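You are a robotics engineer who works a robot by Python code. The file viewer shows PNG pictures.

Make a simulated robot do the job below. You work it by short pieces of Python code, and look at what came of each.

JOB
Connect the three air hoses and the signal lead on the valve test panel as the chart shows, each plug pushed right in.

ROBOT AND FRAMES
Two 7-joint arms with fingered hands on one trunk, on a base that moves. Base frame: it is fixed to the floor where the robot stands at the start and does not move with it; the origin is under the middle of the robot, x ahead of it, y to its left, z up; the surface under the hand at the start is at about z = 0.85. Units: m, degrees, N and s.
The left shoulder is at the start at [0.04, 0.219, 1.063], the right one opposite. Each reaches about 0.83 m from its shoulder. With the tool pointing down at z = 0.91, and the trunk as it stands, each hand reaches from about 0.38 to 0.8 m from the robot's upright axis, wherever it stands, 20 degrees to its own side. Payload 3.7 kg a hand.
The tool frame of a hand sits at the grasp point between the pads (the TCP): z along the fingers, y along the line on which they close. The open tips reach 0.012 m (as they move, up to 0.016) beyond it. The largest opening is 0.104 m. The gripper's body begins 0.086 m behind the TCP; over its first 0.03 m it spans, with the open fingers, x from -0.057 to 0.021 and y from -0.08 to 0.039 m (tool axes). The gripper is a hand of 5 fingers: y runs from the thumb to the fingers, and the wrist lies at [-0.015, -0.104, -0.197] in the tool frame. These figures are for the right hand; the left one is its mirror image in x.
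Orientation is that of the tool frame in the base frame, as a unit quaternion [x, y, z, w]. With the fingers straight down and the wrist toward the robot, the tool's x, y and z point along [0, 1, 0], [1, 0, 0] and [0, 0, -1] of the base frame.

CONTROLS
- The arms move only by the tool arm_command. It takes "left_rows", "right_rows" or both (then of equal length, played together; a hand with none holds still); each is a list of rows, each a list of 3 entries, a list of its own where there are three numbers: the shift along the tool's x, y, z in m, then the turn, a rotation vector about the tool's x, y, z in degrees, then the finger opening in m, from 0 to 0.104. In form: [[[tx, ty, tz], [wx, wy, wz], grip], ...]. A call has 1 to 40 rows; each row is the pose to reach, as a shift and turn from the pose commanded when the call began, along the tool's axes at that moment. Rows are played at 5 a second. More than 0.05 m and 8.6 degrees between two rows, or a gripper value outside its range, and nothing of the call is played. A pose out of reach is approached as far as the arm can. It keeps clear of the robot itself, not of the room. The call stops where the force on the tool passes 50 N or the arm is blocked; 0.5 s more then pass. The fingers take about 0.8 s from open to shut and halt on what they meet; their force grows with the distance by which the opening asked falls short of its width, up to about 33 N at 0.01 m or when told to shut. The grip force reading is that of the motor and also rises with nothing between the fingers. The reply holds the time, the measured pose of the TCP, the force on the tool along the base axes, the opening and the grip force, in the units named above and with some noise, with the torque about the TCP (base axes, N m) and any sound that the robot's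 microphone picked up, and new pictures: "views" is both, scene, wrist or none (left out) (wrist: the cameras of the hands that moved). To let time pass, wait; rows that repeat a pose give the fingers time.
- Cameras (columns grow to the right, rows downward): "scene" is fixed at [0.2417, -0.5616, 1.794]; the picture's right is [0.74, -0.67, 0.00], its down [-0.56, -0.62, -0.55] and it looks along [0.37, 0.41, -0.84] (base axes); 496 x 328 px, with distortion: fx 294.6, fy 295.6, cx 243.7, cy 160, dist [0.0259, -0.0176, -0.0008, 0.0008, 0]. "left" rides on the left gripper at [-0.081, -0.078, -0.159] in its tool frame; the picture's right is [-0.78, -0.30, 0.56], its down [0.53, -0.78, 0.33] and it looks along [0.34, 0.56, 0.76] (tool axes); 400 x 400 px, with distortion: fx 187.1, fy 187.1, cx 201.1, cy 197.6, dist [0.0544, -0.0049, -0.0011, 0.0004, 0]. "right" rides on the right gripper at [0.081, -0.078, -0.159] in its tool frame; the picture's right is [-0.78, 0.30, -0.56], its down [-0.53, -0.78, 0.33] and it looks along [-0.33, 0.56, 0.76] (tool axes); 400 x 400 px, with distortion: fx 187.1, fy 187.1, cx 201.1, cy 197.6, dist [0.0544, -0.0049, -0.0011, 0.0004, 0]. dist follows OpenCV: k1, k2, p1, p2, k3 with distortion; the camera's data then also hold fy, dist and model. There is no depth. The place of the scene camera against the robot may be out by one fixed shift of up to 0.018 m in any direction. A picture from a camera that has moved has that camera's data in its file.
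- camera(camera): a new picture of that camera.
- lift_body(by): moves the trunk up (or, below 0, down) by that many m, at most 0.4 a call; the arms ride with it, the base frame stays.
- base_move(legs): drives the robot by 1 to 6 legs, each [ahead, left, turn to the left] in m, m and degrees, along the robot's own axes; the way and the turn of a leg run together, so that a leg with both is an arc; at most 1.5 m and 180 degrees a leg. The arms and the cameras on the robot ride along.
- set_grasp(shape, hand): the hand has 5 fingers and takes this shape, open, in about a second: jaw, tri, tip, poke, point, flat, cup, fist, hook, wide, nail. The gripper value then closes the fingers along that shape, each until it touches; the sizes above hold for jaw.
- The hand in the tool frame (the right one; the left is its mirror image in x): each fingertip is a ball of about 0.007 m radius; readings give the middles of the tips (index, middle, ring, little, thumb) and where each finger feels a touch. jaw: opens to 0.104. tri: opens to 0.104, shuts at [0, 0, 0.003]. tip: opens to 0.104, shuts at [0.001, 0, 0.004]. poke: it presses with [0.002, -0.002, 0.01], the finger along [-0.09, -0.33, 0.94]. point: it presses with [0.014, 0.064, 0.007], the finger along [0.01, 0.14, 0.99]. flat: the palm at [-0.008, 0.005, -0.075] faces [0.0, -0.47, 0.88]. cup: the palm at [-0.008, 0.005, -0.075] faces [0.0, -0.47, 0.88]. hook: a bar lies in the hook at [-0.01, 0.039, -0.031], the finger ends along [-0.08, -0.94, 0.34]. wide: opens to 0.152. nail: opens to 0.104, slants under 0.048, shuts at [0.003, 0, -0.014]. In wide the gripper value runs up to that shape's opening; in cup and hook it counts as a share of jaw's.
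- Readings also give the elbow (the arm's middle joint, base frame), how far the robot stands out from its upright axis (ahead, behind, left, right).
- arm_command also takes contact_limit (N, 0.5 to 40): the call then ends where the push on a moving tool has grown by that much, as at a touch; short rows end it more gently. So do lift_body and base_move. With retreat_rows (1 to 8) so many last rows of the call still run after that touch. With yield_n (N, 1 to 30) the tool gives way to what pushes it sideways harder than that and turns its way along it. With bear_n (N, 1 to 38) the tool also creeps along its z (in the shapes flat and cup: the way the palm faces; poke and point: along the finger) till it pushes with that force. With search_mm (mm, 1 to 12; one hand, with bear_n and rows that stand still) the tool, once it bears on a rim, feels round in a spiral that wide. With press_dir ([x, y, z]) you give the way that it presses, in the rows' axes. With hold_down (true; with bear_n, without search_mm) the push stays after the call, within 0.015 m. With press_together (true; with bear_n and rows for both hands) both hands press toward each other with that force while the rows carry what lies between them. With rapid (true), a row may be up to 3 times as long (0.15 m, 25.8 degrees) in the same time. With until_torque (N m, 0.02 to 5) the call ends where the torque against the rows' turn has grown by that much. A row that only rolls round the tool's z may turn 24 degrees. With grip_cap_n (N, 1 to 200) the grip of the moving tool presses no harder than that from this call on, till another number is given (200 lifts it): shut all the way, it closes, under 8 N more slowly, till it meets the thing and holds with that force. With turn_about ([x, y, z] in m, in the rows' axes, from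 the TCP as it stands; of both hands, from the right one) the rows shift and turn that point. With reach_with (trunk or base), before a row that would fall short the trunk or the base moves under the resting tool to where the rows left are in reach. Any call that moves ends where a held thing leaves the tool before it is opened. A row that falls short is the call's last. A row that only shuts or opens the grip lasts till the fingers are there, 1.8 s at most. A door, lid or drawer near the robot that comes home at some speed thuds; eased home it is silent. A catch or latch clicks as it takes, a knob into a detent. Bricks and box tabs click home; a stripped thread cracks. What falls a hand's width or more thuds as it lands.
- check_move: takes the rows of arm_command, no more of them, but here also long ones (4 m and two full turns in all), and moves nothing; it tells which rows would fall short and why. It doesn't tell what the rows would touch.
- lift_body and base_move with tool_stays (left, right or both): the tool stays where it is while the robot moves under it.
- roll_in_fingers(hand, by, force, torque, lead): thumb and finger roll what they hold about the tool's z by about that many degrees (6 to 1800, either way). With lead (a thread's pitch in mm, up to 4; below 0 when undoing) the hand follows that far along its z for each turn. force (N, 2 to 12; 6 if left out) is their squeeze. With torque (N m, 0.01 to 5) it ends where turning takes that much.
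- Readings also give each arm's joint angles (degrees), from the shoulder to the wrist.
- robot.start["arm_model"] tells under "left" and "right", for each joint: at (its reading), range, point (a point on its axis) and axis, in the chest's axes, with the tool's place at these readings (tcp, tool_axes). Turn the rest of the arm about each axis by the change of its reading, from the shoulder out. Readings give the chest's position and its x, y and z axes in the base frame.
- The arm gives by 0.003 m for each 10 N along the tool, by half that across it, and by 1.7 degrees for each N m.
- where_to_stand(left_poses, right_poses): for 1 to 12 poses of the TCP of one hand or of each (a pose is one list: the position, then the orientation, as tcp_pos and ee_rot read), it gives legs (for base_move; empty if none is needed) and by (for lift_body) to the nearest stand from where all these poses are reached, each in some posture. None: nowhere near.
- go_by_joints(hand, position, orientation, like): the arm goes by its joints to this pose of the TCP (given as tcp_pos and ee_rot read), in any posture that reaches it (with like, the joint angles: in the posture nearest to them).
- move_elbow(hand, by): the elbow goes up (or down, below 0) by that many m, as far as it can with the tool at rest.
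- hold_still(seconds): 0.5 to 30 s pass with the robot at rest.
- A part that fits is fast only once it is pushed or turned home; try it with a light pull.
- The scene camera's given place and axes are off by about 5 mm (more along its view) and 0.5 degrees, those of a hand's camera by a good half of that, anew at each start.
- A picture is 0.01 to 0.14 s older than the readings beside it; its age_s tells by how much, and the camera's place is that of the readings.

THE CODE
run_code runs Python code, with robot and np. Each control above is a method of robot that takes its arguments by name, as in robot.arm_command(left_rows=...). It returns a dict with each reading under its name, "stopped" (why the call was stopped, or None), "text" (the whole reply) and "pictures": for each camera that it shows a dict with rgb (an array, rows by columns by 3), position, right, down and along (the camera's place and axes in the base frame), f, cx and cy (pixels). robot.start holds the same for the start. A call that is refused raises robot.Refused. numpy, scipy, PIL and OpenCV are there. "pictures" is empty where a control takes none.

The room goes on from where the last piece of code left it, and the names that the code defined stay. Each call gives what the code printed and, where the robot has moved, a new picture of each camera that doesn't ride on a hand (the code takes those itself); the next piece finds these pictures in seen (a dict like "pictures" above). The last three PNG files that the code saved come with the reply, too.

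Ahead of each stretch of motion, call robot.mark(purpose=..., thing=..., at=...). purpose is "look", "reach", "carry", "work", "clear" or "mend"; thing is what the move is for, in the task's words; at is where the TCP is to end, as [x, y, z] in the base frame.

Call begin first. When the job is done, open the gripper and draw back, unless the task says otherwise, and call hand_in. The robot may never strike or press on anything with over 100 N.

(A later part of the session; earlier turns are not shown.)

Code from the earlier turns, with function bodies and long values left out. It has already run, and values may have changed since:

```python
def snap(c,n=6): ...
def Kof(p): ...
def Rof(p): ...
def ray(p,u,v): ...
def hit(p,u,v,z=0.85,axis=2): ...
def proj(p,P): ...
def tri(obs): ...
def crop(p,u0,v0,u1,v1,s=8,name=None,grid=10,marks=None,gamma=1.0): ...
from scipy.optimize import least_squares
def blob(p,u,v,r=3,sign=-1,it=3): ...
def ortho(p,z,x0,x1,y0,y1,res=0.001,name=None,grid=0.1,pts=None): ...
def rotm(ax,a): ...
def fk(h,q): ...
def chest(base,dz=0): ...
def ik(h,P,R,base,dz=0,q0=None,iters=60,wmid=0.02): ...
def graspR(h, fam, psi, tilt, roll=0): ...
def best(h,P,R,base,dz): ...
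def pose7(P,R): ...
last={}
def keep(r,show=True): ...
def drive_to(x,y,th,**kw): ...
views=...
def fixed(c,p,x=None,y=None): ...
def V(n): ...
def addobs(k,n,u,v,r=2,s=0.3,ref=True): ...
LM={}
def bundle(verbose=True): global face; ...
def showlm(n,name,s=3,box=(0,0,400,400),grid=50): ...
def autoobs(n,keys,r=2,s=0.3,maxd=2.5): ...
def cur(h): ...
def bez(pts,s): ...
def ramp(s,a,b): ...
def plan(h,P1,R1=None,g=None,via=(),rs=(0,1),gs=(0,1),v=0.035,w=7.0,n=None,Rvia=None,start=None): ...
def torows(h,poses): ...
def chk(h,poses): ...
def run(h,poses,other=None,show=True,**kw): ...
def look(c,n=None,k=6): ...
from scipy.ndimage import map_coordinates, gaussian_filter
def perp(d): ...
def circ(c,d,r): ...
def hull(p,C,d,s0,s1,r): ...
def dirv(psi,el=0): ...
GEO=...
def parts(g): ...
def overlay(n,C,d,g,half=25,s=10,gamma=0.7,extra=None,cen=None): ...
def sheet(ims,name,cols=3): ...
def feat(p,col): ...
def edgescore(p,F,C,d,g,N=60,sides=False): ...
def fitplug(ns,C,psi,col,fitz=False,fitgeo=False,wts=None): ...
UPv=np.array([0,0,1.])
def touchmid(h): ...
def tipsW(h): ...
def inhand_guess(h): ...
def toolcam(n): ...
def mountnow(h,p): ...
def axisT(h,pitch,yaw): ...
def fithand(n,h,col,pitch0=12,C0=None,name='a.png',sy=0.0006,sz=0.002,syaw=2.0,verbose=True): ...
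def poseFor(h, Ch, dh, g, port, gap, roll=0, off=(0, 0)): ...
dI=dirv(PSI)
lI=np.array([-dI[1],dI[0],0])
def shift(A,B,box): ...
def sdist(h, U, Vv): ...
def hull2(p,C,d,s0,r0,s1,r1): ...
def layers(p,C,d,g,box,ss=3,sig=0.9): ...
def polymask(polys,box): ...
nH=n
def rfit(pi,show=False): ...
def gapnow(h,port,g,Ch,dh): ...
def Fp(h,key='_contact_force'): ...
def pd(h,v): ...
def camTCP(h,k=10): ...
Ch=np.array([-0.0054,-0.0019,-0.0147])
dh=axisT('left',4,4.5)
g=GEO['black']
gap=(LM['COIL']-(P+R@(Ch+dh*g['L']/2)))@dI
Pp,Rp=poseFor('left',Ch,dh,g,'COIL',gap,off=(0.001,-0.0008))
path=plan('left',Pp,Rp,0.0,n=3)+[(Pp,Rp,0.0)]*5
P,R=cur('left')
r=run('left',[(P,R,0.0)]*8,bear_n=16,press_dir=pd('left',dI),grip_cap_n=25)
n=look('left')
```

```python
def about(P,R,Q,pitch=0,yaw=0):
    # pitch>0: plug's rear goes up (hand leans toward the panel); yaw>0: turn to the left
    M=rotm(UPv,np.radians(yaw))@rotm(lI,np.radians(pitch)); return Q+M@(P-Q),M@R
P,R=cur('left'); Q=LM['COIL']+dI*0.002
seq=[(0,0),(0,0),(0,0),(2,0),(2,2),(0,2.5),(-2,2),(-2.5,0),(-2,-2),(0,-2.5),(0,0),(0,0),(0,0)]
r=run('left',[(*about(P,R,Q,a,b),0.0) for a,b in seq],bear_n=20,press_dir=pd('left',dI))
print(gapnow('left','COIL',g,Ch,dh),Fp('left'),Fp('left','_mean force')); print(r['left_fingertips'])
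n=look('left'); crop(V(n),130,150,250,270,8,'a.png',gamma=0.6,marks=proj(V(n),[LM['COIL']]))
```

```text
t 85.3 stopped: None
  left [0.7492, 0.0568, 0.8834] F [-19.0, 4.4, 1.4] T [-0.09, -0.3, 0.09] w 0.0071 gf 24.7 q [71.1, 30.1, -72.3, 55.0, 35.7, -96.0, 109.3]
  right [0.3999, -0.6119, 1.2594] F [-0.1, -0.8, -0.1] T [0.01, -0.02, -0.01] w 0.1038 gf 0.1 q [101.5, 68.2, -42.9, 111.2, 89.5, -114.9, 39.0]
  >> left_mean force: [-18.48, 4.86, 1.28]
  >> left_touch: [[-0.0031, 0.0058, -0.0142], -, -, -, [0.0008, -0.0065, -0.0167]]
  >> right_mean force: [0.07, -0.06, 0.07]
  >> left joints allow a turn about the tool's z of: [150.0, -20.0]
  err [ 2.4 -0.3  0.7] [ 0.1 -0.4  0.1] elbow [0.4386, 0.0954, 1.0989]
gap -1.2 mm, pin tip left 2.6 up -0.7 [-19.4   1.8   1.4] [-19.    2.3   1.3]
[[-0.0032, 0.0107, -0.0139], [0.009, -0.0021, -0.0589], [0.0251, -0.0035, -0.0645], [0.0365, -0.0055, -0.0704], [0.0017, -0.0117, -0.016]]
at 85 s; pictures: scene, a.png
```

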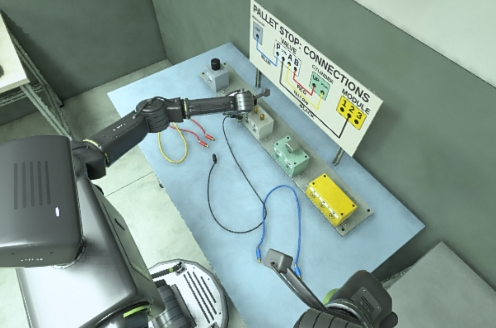

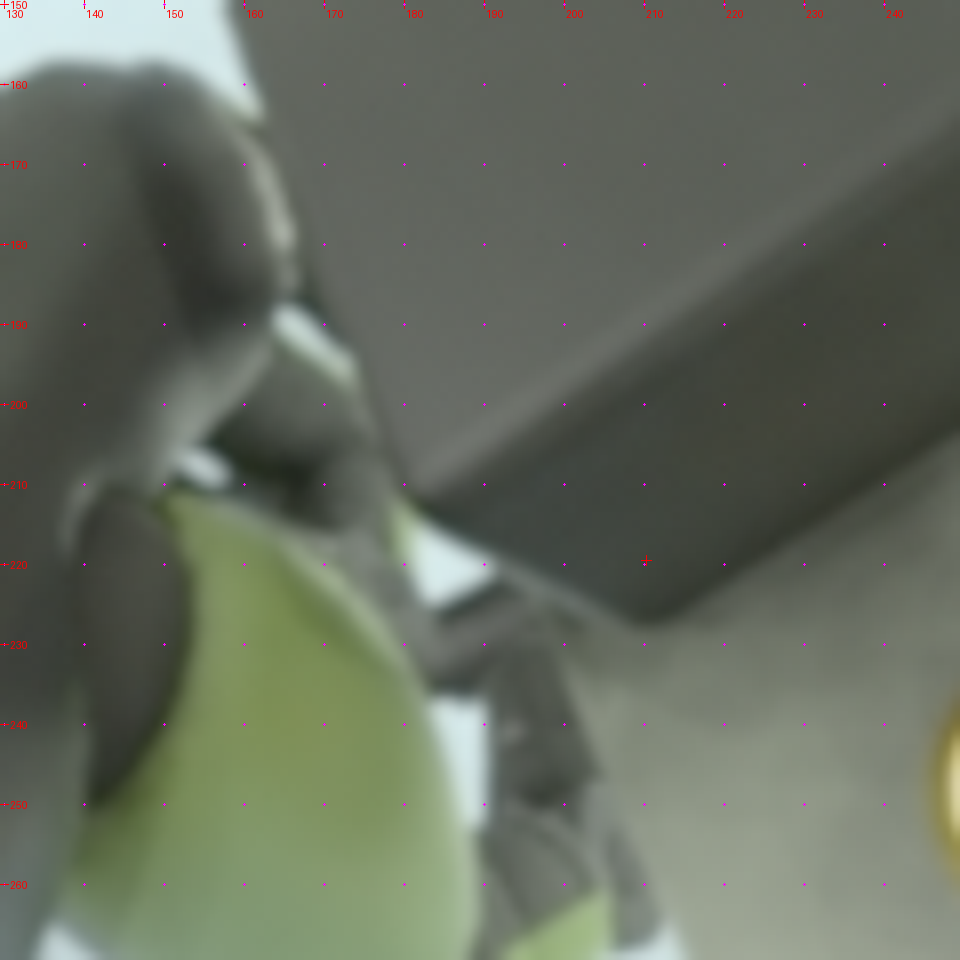

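```python
P,R=cur('left')
r=run('left',[(P-dI*s,R,0.0) for s in [0.003,0.006,0.0075,0.0075,0.0075]])
print(gapnow('left','COIL',g,Ch,dh),Fp('left'),Fp('left','_mean force')); print(r['left_fingertips'])
n=look('left'); a=crop(V(n),160,190,230,260,10,None,gamma=0.6,marks=proj(V(n),[LM['COIL']]))
P,R=cur('left')
r=run('left',[(P-dI*s,R,0.0) for s in [0.0012,0.0025,0.0025,0.0025]])
print(gapnow('left','COIL',g,Ch,dh),Fp('left'),Fp('left','_mean force')); print(r['left_fingertips'])
n=look('left'); b=crop(V(n),160,190,230,260,10,None,gamma=0.6,marks=proj(V(n),[LM['COIL']])); sheet([a,b],'a.png')
```

```text
t 86.6 stopped: None
  left [0.7468, 0.0569, 0.8829] F [-8.1, 3.0, 0.4] T [0.01, -0.11, 0.04] w 0.0071 gf 24.7 q [70.7, 31.2, -72.1, 57.5, 35.7, -96.8, 109.9]
  right [0.402, -0.6123, 1.2592] F [0.4, 0.2, 0.2] T [-0.02, 0.01, 0.02] w 0.1038 gf 0.0 q [101.5, 68.2, -42.9, 111.2, 89.6, -114.9, 39.1]
  >> left_mean force: [-6.88, 3.49, 0.81]
  >> left_touch: [[-0.0033, 0.0058, -0.0133], -, -, -, [-0.0005, -0.0067, -0.0158]]
  >> right_mean force: [0.33, -0.05, 0.08]
  >> left joints allow a turn about the tool's z of: [150.0, -30.0]
  err [ 5.  -0.9 -0.5] [-0.1 -0.2 -0.2] elbow [0.4372, 0.0999, 1.1006]
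gap 1.3 mm, pin tip left 2.3 up -1.1 [-8.4  1.9  0.4] [-7.3  2.5  0.8]
[[-0.0032, 0.0107, -0.0139], [0.009, -0.0021, -0.0589], [0.0251, -0.0035, -0.0645], [0.0365, -0.0055, -0.0704], [0.0001, -0.0118, -0.0164]]
t 87.5 stopped: None
  left [0.7463, 0.0565, 0.8841] F [-2.0, 2.4, -0.3] T [-0.04, -0.06, 0.11] w 0.0071 gf 25.5 q [70.6, 31.5, -72.0, 58.1, 35.7, -97.1, 110.1]
  right [0.4021, -0.6123, 1.2592] F [-0.2, -0.2, -0.4] T [0.01, 0.03, -0.02] w 0.1038 gf 0.0 q [101.5, 68.3, -42.8, 111.3, 89.7, -114.9, 39.1]
  >> left_mean force: [-3.32, 2.42, -0.14]
  >> left_touch: [[-0.0028, 0.0061, -0.0137], -, -, -, [0.0008, -0.0073, -0.0159]]
  >> right_mean force: [0.58, -0.35, 0.29]
  >> left joints allow a turn about the tool's z of: [150.0, -30.0]
  err [ 2.  -0.7  1.2] [-0.1  0.1 -0. ] elbow [0.4396, 0.0996, 1.0975]
gap 1.7 mm, pin tip left 1.8 up 0.1 [-2.3  2.1 -0.3] [-3.6  2.  -0.1]
[[-0.0032, 0.0107, -0.0139], [0.009, -0.0021, -0.0589], [0.0251, -0.0035, -0.0645], [0.0365, -0.0055, -0.0704], [0.0001, -0.0118, -0.0164]]
at 88 s; pictures: scene, a.png
```

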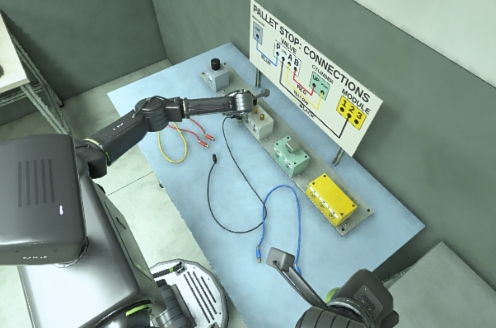

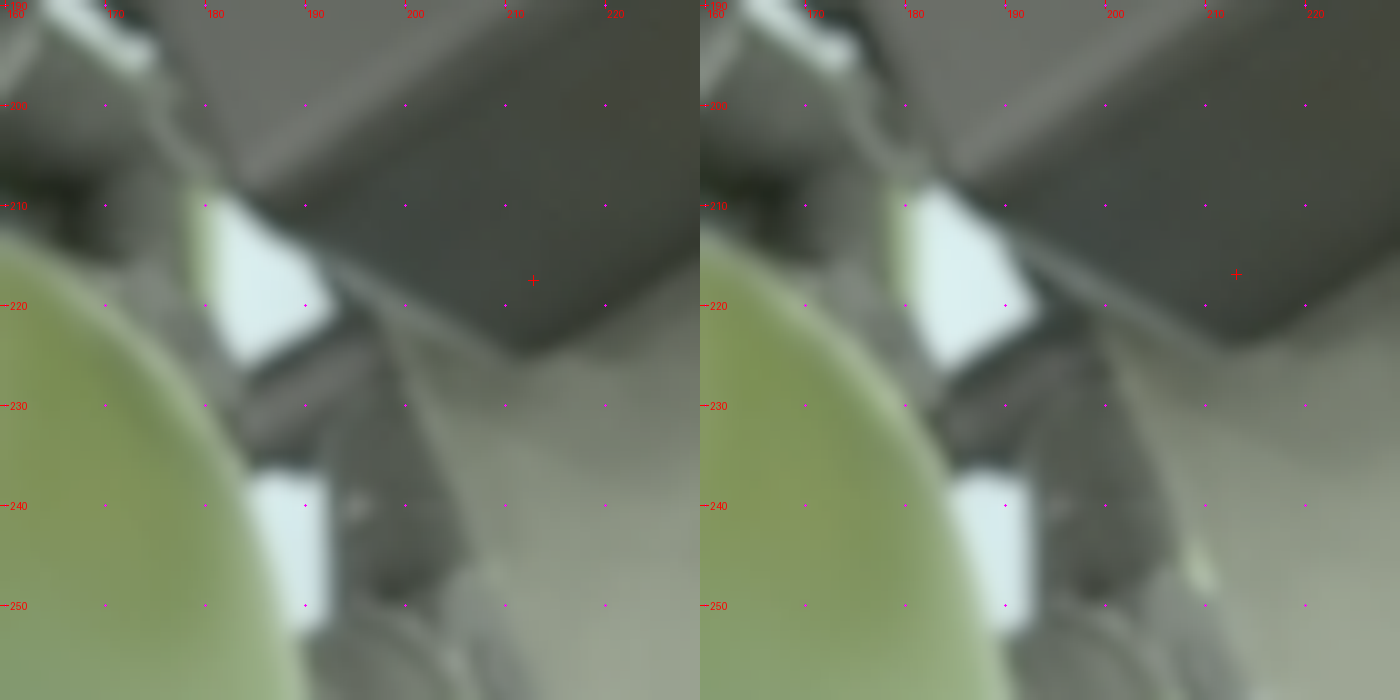

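```python
P,R=cur('left')
r=run('left',[(P-dI*s+lI*0.001,R,0.0) for s in [0.0022,0.0045,0.0045,0.0045,0.0045]])
print(gapnow('left','COIL',g,Ch,dh),Fp('left'),Fp('left','_mean force')); print(r['left_fingertips'])
n=look('left'); b=crop(V(n),160,190,230,260,10,None,gamma=0.6,marks=proj(V(n),[LM['COIL']])); 
sheet([crop(V(nH),160,190,230,260,10,None,gamma=0.6),b],'a.png')
```

```text
t 89.5 stopped: None
  left [0.7411, 0.0578, 0.8851] F [-1.7, 1.7, -0.4] T [-0.03, 0.01, 0.03] w 0.0071 gf 25.3 q [70.4, 32.4, -71.8, 60.0, 35.8, -97.9, 110.5]
  right [0.4023, -0.6123, 1.2591] F [-0.8, 0.4, 0.2] T [-0.02, 0.01, 0.0] w 0.1038 gf 0.0 q [101.6, 68.3, -42.8, 111.3, 89.7, -115.0, 39.2]
  >> left_mean force: [0.08, 0.84, -1.21]
  >> left_touch: [[-0.0023, 0.0063, -0.013], -, -, -, [0.0007, -0.0074, -0.0158]]
  >> right_mean force: [0.03, 0.09, 0.02]
  >> left joints allow a turn about the tool's z of: [150.0, -30.0]
  err [-0.9 -0.3  1. ] [ 0.2 -0.  -0.1] elbow [0.4376, 0.1063, 1.0991]
gap 7.0 mm, pin tip left 2.3 up 1.1 [-1.9  1.5 -0.4] [-0.   0.8 -1.2]
[[-0.0032, 0.0107, -0.0139], [0.009, -0.0021, -0.0589], [0.0251, -0.0035, -0.0645], [0.0365, -0.0055, -0.0704], [0.0001, -0.0118, -0.0164]]
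at 89 s; pictures: scene, a.png
```

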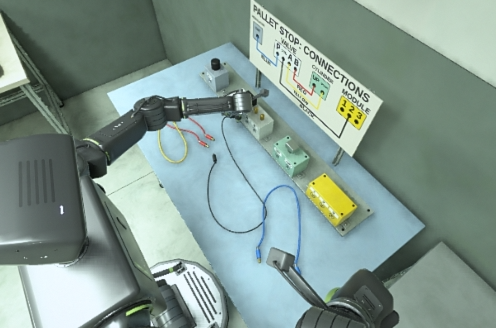

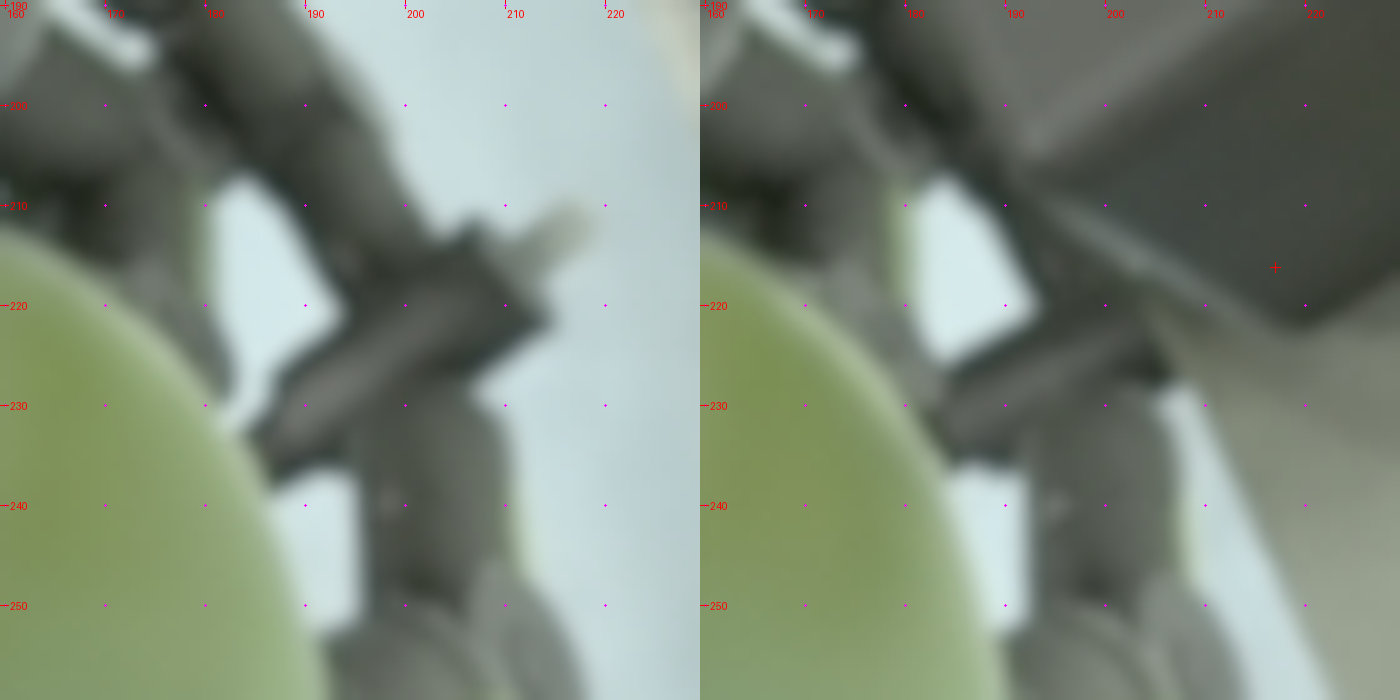

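```python
robot.mark(purpose="mend",thing="signal lead plug (realign)",at=[0.729,0.059,0.885])
P,R=cur('left')
r=run('left',plan('left',P-dI*0.012,R,0.0,v=0.006)); print(r['left_fingertips'])
n=look('left'); 
_=fithand(n,'left','black',pitch0=4,syaw=10)
crop(V(n),178,202,228,244,20,'b.png',grid=2,gamma=0.6)
```

```text
t 90.6 stopped: None
  left [0.7312, 0.0585, 0.8869] F [-1.2, 0.3, 0.1] T [0.0, 0.01, 0.0] w 0.007 gf 25.2 q [69.3, 34.7, -71.3, 64.8, 35.9, -99.6, 112.0]
  right [0.4023, -0.6128, 1.259] F [0.4, -0.4, 0.9] T [0.02, 0.01, 0.0] w 0.1038 gf 0.1 q [101.6, 68.3, -42.8, 111.3, 89.7, -115.0, 39.1]
  >> left_touch: [[-0.0029, 0.0062, -0.014], -, -, -, [0.0007, -0.0071, -0.016]]
  >> left joints allow a turn about the tool's z of: [160.0, -40.0]
  err [ 2.  -0.9  1.8] [ 0.1  0.1 -0.1] elbow [0.4304, 0.1141, 1.0931]
[[-0.0032, 0.0107, -0.0139], [0.009, -0.0021, -0.0589], [0.0251, -0.0035, -0.0645], [0.0365, -0.0055, -0.0704], [0.0007, -0.0116, -0.0157]]
in hand C [-0.0016 -0.0011 -0.0141] pitch 1.5 yaw -6.9 score 35.6 touch mid [-0.0011 -0.0005 -0.015 ] tip [-0.0229 -0.0037 -0.0136]
at 91 s; pictures: scene, a.png, b.png
```

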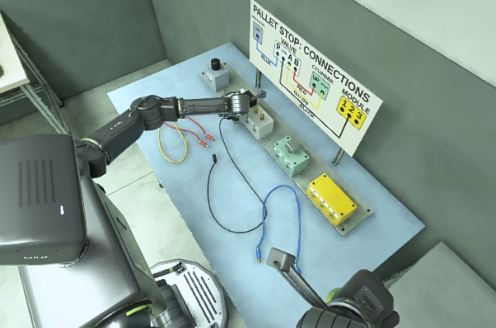

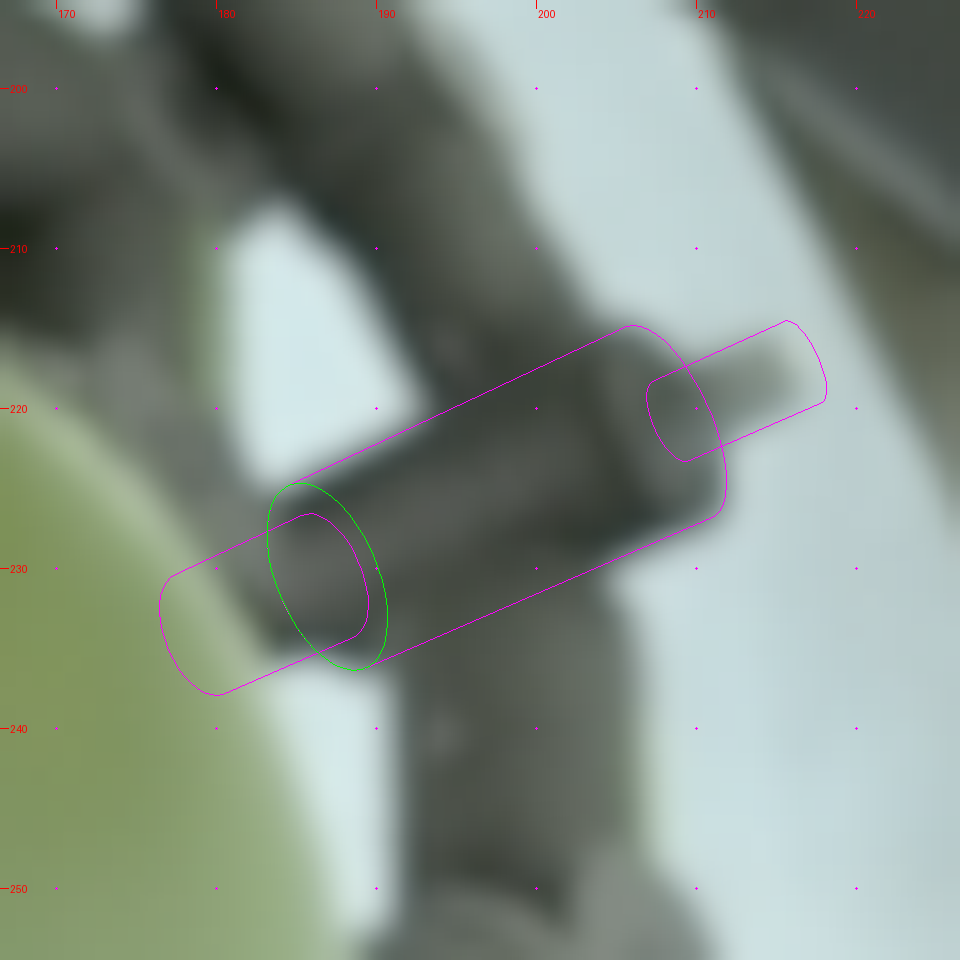

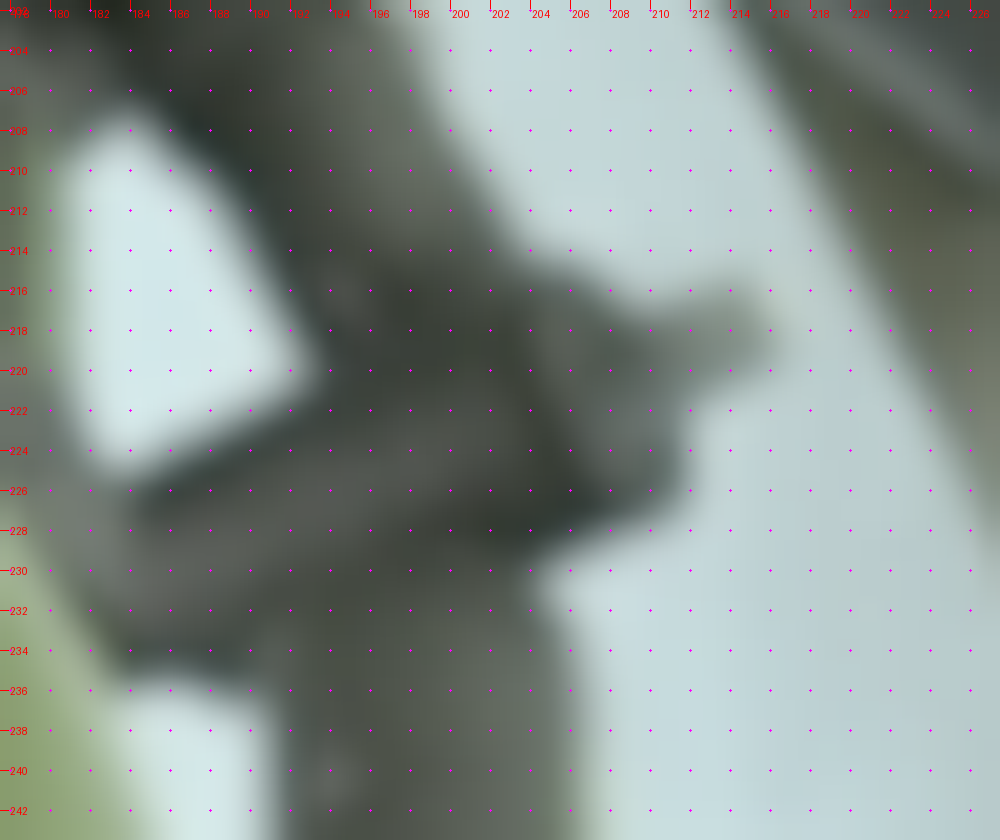

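```python
print([ (k,np.round(v[1]['position'],3)) for k,v in views.items() if k[0]=='L' and k[1:].isdigit() and int(k[1:])>=38])
def edgepts(n,P0_,P1_,rng=5,N=12):
    p=V(n); G=p['rgb'][...,0]-p['rgb'][...,2]*1.0; out=[]
    for t in np.linspace(0,1,N):
        X=P0_*(1-t)+P1_*t; q=proj(p,X)[0]; q2=proj(p,X+(P1_-P0_)*0.01)[0]; tg=(q2-q)/np.linalg.norm(q2-q); nr=np.array([tg[1],-tg[0]])
        s=np.arange(-rng,rng+.01,0.1); pts=q+np.outer(s,nr)
        if pts.min()<2 or pts.max()>397: continue
        v=map_coordinates(gaussian_filter(G,0.7),[pts[:,1],pts[:,0]],order=3); dv=np.abs(np.gradient(v)); out.append(pts[np.argmax(dv)])
    return np.array(out)
E0=LM['B']-lI*0.005; E1=LM['A']-lI*0.005
nlast=n
obsE=[(k,edgepts(k,np.r_[E0[:2],0.945],np.r_[E1[:2],0.945],rng=7)) for k in ['L38','L40',nH,nlast]]
def resE(x):
    out=[]
    for k,pts in obsE:
        p=V(k)
        for u,v in pts:
            X=hit(p,u,v,x[1]); out.append(((X-LM['A'])@dI-x[0])*1e3)
    return np.array(out)
s=least_squares(resE,[0,0.945],loss='soft_l1',x_scale=0.001); print('edge offset, z',s.x,np.round(s.fun,1))
```

```text
[('L38', array([ 0.757, -0.037,  1.063])), ('L40', array([ 0.808, -0.008,  1.021])), ('L41', array([ 0.811, -0.008,  1.015])), ('L42', array([ 0.775, -0.031,  1.052])), ('L44', array([ 0.787, -0.04 ,  1.047])), ('L45', array([ 0.789, -0.04 ,  1.047])), ('L46', array([ 0.79 , -0.039,  1.047])), ('L47', array([ 0.796, -0.036,  1.046])), ('L48', array([ 0.8  , -0.036,  1.047])), ('L49', array([ 0.802, -0.037,  1.047])), ('L50', array([ 0.798, -0.037,  1.048])), ('L51', array([ 0.798, -0.037,  1.048])), ('L52', array([ 0.795, -0.036,  1.049])), ('L53', array([ 0.782, -0.034,  1.051]))]
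edge offset, z [-0.      0.9398] [-0.4 -0.4 -0.7 -0.9 -0.3 -0.3 -0.1 -0.2 -0.4 -0.7 -0.8 -0.6 -0.3 -0.2 -0.2 -0.1  0.   0.1  0.2  0.3 -3.1  0.4  0.5  1.8  1.9  1.9  1.9  1.9  1.9  1.8  1.8
  1.9  1.8  1.8  1.8 -0.5 -0.6 -0.5 -0.5 -0.5 -0.5 -0.5 -0.5 -0.5 -0.5 -0.4 -0.5]
at 91 s; pictures: none, as the robot has not moved
```

```python
Ch=np.array([-0.0017,-0.0012,-0.0143]); dh=axisT('left',1.5,-7.5)
Pp,Rp=poseFor('left',Ch,dh,g,'COIL',0.012,off=(-0.0003,-0.0005))
robot.mark(purpose="work",thing="signal lead plug into COIL",at=[float(a) for a in Pp+dI*0.012])
run('left',plan('left',Pp,Rp,0.0,v=0.006,w=3))
print(gapnow('left','COIL',g,Ch,dh))
P,R=cur('left'); corr_=(Pp-P)-dI*((Pp-P)@dI)
r=run('left',[(P+corr_*0.7,Rp,0.0)]*9,bear_n=5,press_dir=pd('left',dI))
print(gapnow('left','COIL',g,Ch,dh),Fp('left'),Fp('left','_mean force')); print(r['left_fingertips'])
def seatview(h,port,g,name='a.png',half=35,s=14):
    n=look(h); im=overlay(n,LM[port]-dI*(g['L']/2),dI,g,half=half,s=s,gamma=0.6,cen=(195 if h=='left' else 207,225))
    if name: im.save(name)
    return im
seatview('left','COIL',g)
```

```text
t 93.1 stopped: None
  left [0.7377, 0.0538, 0.8827] F [0.1, -0.3, 0.2] T [-0.02, -0.01, 0.01] w 0.007 gf 24.5 q [71.5, 26.1, -69.8, 48.5, 36.3, -102.9, 114.9]
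  right [0.4012, -0.6127, 1.2576] F [-0.2, 0.5, -0.5] T [-0.02, 0.01, 0.0] w 0.1038 gf 0.0 q [101.6, 68.3, -42.8, 111.4, 89.7, -115.0, 39.2]
  >> left_touch: [[-0.0028, 0.0065, -0.0132], -, -, -, [0.0008, -0.0076, -0.0166]]
  >> left joints allow a turn about the tool's z of: [170.0, -20.0]
  err [-0.6 -0.3 -1.5] [-0.2 -0.  -0.1] elbow [0.4468, 0.0725, 1.0999]
gap 12.6 mm, pin tip left -0.7 up -2.0
t 95.3 stopped: None
  left [0.7456, 0.0553, 0.8824] F [-2.3, 3.3, 0.1] T [-0.04, -0.08, 0.1] w 0.007 gf 24.6 q [72.6, 23.8, -69.8, 43.3, 35.9, -101.4, 113.6]
  right [0.4021, -0.6119, 1.258] F [0.0, 0.3, -0.6] T [0.04, 0.01, 0.01] w 0.1038 gf 0.1 q [101.5, 68.3, -42.8, 111.3, 89.7, -115.0, 39.1]
  >> left_mean force: [-1.38, 1.33, 0.31]
  >> left_touch: [[-0.004, 0.0057, -0.0153], -, -, -, [0.0015, -0.0063, -0.0168]]
  >> right_mean force: [0.1, 0.18, -0.07]
  >> left joints allow a turn about the tool's z of: [160.0, -10.0]
  err [ 7.9  1.2 -1.4] [-0.1  0.1  0.6] elbow [0.4503, 0.059, 1.1018]
gap 4.9 mm, pin tip left 2.1 up -2.3 [-2.7  3.   0.1] [-1.5  1.1  0.3]
[[-0.004, 0.0101, -0.0145], [0.009, -0.0021, -0.0589], [0.0251, -0.0035, -0.0645], [0.0365, -0.0055, -0.0704], [0.0028, -0.0106, -0.017]]
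at 95 s; pictures: scene, a.png
```

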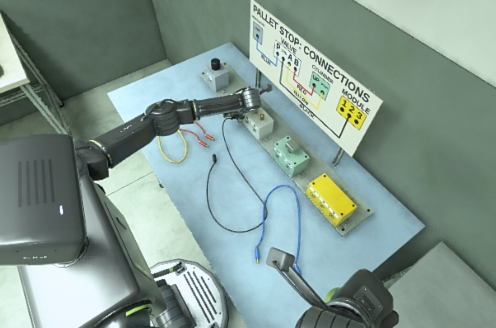

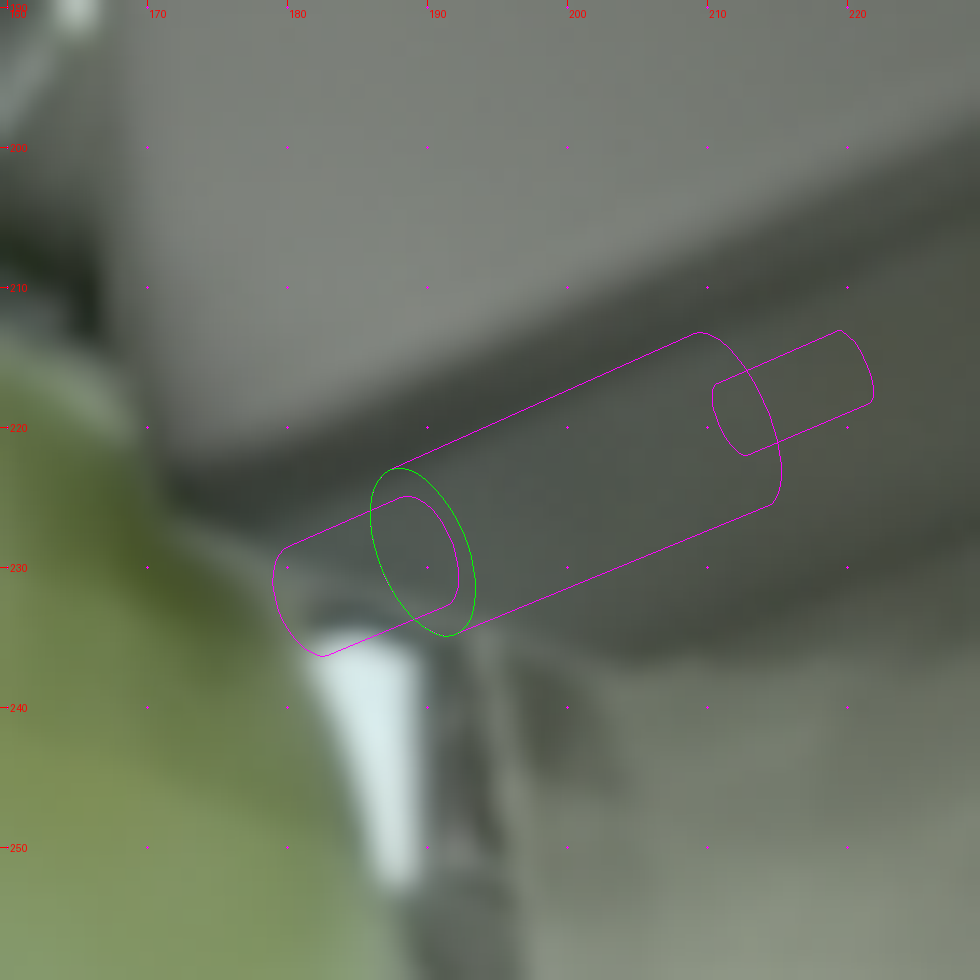

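```python
def status(h,port,g):
    ft=np.array(last[h+'_fingertips']); 
    print('  ',gapnow(h,port,g,Ch,dh),'F',Fp(h),'mean',Fp(h,'_mean force') ,'idx',ft[0],'th',ft[4])
P,R=cur('left')
r=run('left',[(P,R,0.0)]*6,bear_n=3,press_dir=pd('left',dI),grip_cap_n=14)
status('left','COIL',g)
seatview('left','COIL',g)
```

```text
t 96.6 stopped: None
  left [0.7451, 0.055, 0.8816] F [-2.0, 1.5, -0.4] T [-0.01, -0.06, 0.01] w 0.0071 gf 14.2 q [72.5, 24.0, -69.8, 43.7, 35.9, -101.4, 113.6]
  right [0.4021, -0.6123, 1.2579] F [0.4, 0.3, 0.1] T [0.01, -0.01, 0.01] w 0.1038 gf 0.0 q [101.5, 68.3, -42.8, 111.3, 89.7, -114.9, 39.1]
  >> left_mean force: [-3.27, 2.78, 0.31]
  >> left_touch: [[-0.0025, 0.0059, -0.014], -, -, -, [0.001, -0.0071, -0.0154]]
  >> right_mean force: [-0.03, 0.12, -0.05]
  >> left joints allow a turn about the tool's z of: [160.0, -10.0]
  err [-0.5 -0.3 -0.8] [ 0.  -0.1 -0.1] elbow [0.4488, 0.0625, 1.1061]
   gap 5.4 mm, pin tip left 1.7 up -3.1 F [-2.2  1.2 -0.4] mean [-3.6  2.3  0.3] idx [-0.004   0.0101 -0.0145] th [ 0.0016 -0.0115 -0.0162]
at 97 s; pictures: scene, a.png
```

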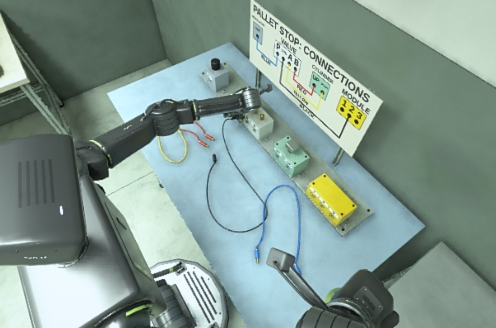

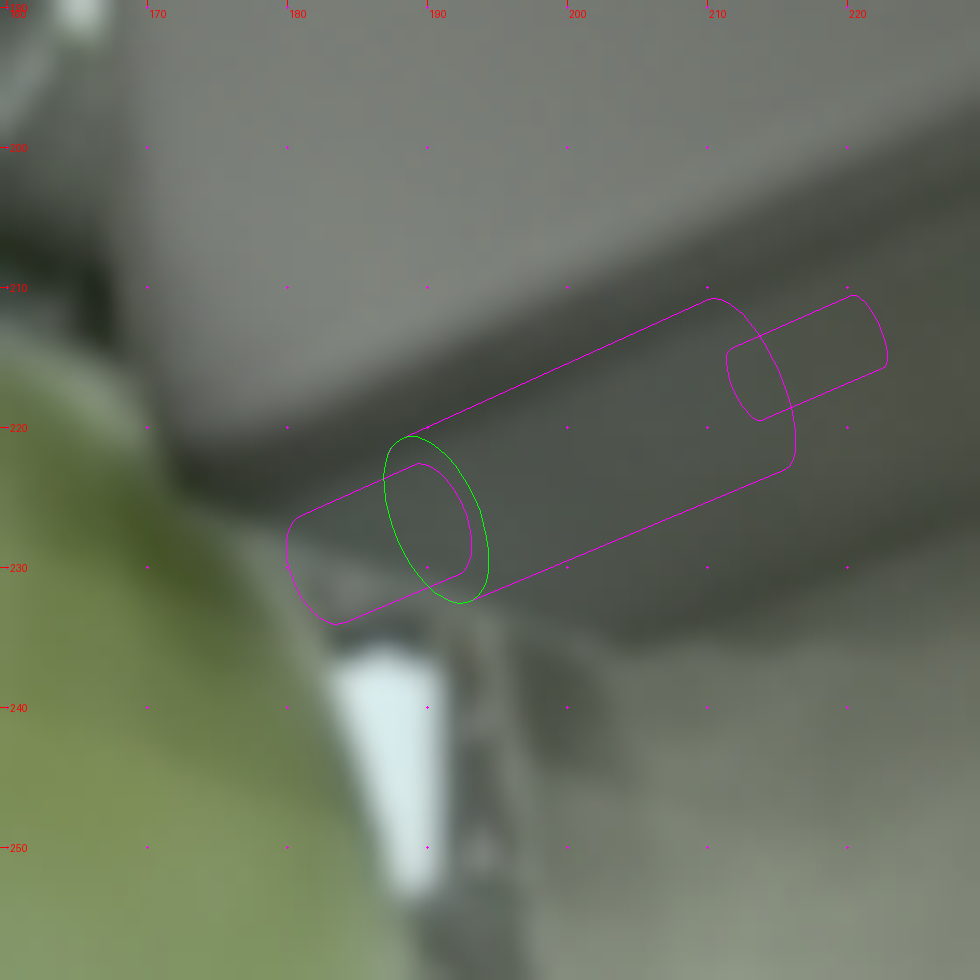

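```python
P,R=cur('left')
r=run('left',[(P+(lI*0.0035+UPv*0.0015)*s,R,0.0) for s in [0.25,0.5,0.75,1,1,1,1,1,1]],bear_n=4,press_dir=pd('left',dI))
status('left','COIL',g)
seatview('left','COIL',g)
```

```text
t 98.6 stopped: None
  left [0.7465, 0.0553, 0.8834] F [-3.0, -0.7, 0.4] T [0.01, -0.07, 0.0] w 0.0072 gf 13.7 q [72.6, 24.0, -69.8, 43.3, 35.8, -101.2, 113.1]
  right [0.4022, -0.6121, 1.258] F [0.0, 0.1, -0.7] T [0.02, -0.01, 0.01] w 0.1038 gf 0.1 q [101.5, 68.3, -42.8, 111.3, 89.7, -114.9, 39.1]
  >> left_mean force: [-3.7, -0.22, 0.01]
  >> left_touch: [[-0.0026, 0.0065, -0.0142], -, -, -, [0.0015, -0.0073, -0.0153]]
  >> right_mean force: [0.0, 0.0, -0.29]
  >> left joints allow a turn about the tool's z of: [160.0, -10.0]
  err [ 0.9 -3.2  0.3] [-0.1  0.1 -0. ] elbow [0.4504, 0.0634, 1.1035]
   gap 4.0 mm, pin tip left 2.2 up -1.3 F [-2.9 -1.1  0.4] mean [-3.6 -0.7  0. ] idx [-0.004   0.0101 -0.0145] th [ 0.0016 -0.0115 -0.0162]
at 99 s; pictures: scene, a.png
```

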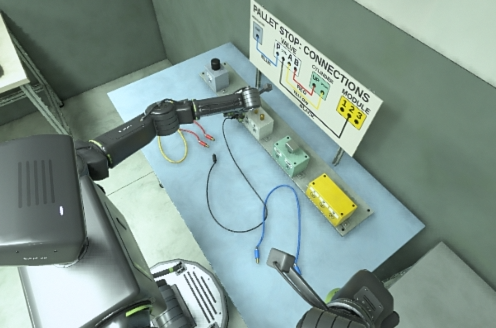

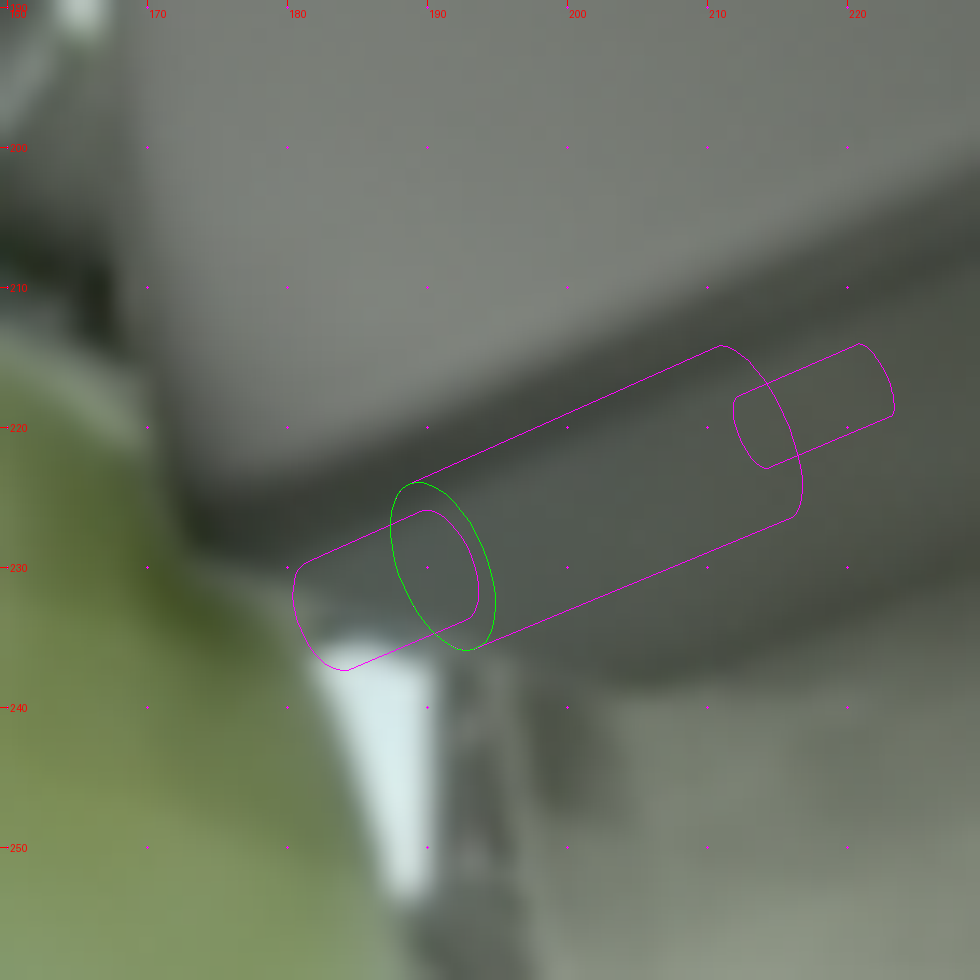

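```python
P,R=cur('left')
r=run('left',[(P,R,0.0)]*5,bear_n=12,press_dir=pd('left',dI),search_mm=3)
print(gapnow('left','COIL',g,Ch,dh),Fp('left')); print(r['left_fingertips'])
seatview('left','COIL',g)
```

```text
t 115.5 stopped: None
  left [0.7493, 0.0533, 0.8832] F [-3.1, 0.0, 3.6] T [0.01, -0.08, 0.04] w 0.0077 gf 13.6 q [71.6, 23.8, -67.6, 43.9, 33.4, -101.0, 114.3]
  right [0.4013, -0.6128, 1.2569] F [-0.6, -0.3, -0.2] T [-0.03, 0.03, -0.02] w 0.1038 gf 0.1 q [101.5, 68.3, -42.9, 111.2, 89.6, -114.9, 39.1]
  >> left_mean force: [-5.96, 0.25, 0.23]
  >> left_touch: [[-0.0033, 0.0062, -0.0144], -, -, -, [0.0013, -0.0069, -0.0156]]
  >> right_mean force: [-0.02, 0.03, -0.08]
  >> left joints allow a turn about the tool's z of: [160.0, -10.0]
  >> the left tool went since the first touch: [0.0028, -0.0026, -0.0006]
  err [ 2.8 -2.  -0.2] [-0.  -1.7  0.3] elbow [0.4505, 0.0642, 1.0967]
gap 1.4 mm, pin tip left 0.7 up -0.9 [-3.1 -0.4  3.6]
[[-0.004, 0.0101, -0.0145], [0.009, -0.0021, -0.0589], [0.0251, -0.0035, -0.0645], [0.0367, -0.0053, -0.0714], [0.0016, -0.0115, -0.0162]]
at 115 s; pictures: scene, a.png
```

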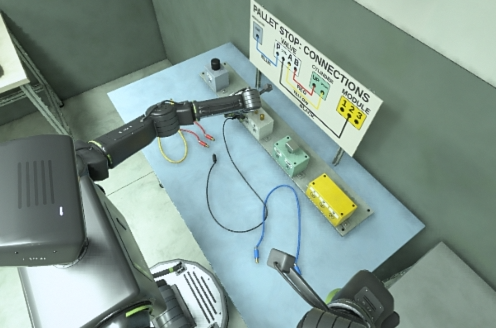

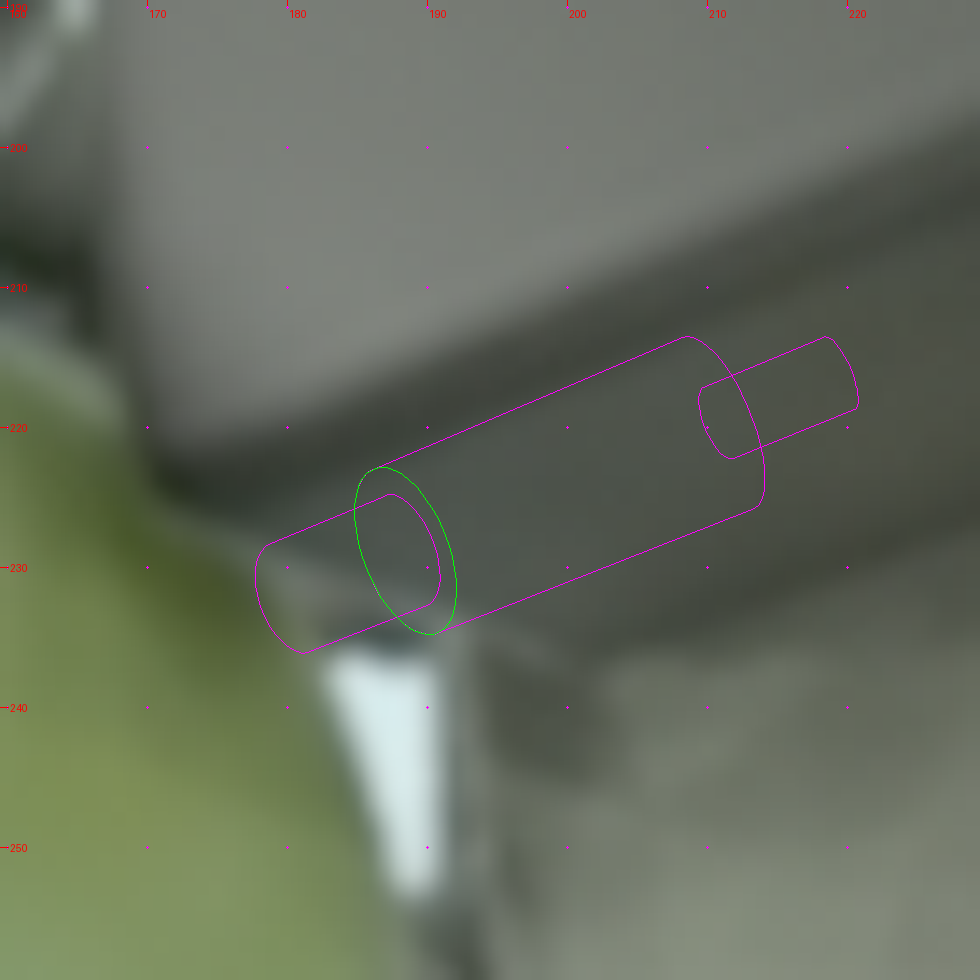

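```python
P,R=cur('left')
r=run('left',[(P+(UPv*0.001-lI*0.0005)*s,R,0.0) for s in [0.5,1,1,1,1,1,1,1,1,1]],bear_n=12,press_dir=pd('left',dI))
status('left','COIL',g)
seatview('left','COIL',g)
```

```text
t 117.6 stopped: None
  left [0.7509, 0.0539, 0.8822] F [-12.5, 1.8, 2.5] T [-0.01, -0.16, 0.01] w 0.0076 gf 14.1 q [72.1, 22.5, -67.7, 41.2, 33.2, -100.0, 113.6]
  right [0.3998, -0.6125, 1.2575] F [0.8, 0.4, -0.2] T [-0.05, -0.04, 0.01] w 0.1038 gf 0.0 q [101.5, 68.2, -42.9, 111.2, 89.5, -114.9, 39.0]
  >> left_mean force: [-10.55, 0.56, 2.08]
  >> left_touch: [[-0.0029, 0.0051, -0.0144], -, -, -, [0.0021, -0.0068, -0.017]]
  >> right_mean force: [-0.08, 0.21, -0.05]
  >> left joints allow a turn about the tool's z of: [160.0, -10.0]
  err [ 1.7  1.1 -2. ] [0.2 0.  0.1] elbow [0.4505, 0.053, 1.1024]
   gap -0.1 mm, pin tip left 1.5 up -1.9 F [-12.6   0.1   2.5] mean [-10.5  -0.9   2.1] idx [-0.0028  0.01   -0.0136] th [ 0.0025 -0.0125 -0.0156]
at 118 s; pictures: scene, a.png
```

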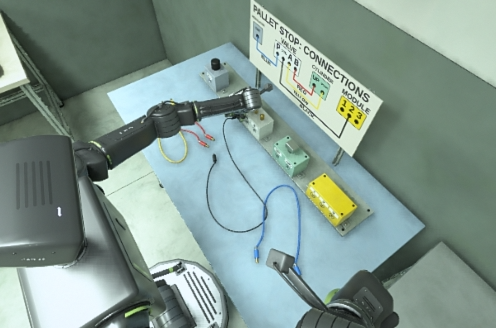

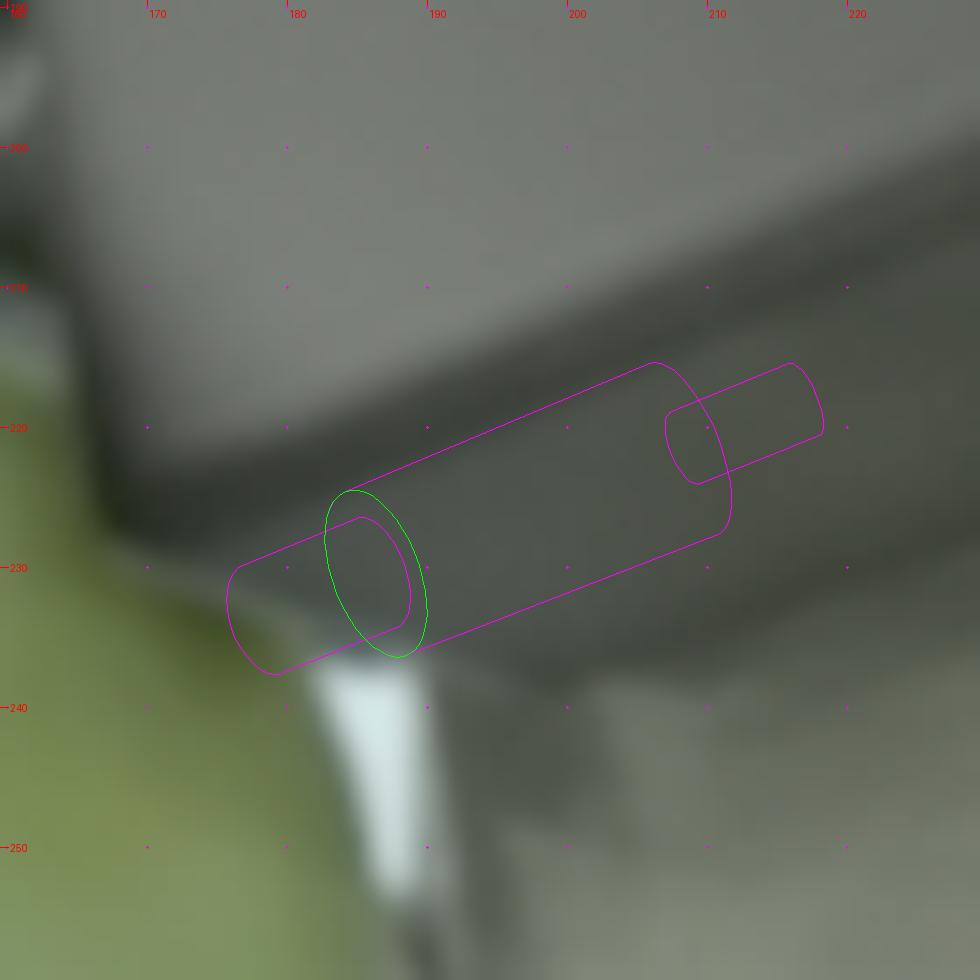

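```python
P,R=cur('left')
r=run('left',[(P-dI*s+UPv*0.001,R,0.0) for s in [0.004,0.008,0.010,0.0115,0.0115,0.0115,0.0115]])
status('left','COIL',g)
seatview('left','COIL',g)
```

```text
t 119.3 stopped: None
  left [0.7437, 0.0568, 0.8838] F [-0.6, -0.3, -1.1] T [0.01, 0.0, 0.01] w 0.0076 gf 14.1 q [70.8, 25.4, -67.1, 47.3, 33.4, -102.3, 115.0]
  right [0.4019, -0.6123, 1.2572] F [0.3, 0.4, 0.2] T [0.03, 0.02, 0.03] w 0.1038 gf 0.0 q [101.6, 68.3, -42.8, 111.4, 89.7, -115.0, 39.2]
  >> left_mean force: [1.1, -0.65, -0.16]
  >> left_touch: [[-0.0027, 0.0055, -0.0138], -, -, -, [-0.0004, -0.0078, -0.0144]]
  >> right_mean force: [-0.12, 0.14, -0.08]
  >> left joints allow a turn about the tool's z of: [170.0, -10.0]
  err [4.2 1.3 0.6] [-0.1  0.1 -0.1] elbow [0.4479, 0.0674, 1.0931]
   gap 7.4 mm, pin tip left 3.4 up -0.3 F [-0.6 -0.4 -1.1] mean [ 1.2 -0.5 -0.2] idx [-0.004   0.0097 -0.014 ] th [ 0.0007 -0.0128 -0.0152]
at 119 s; pictures: scene, a.png
```

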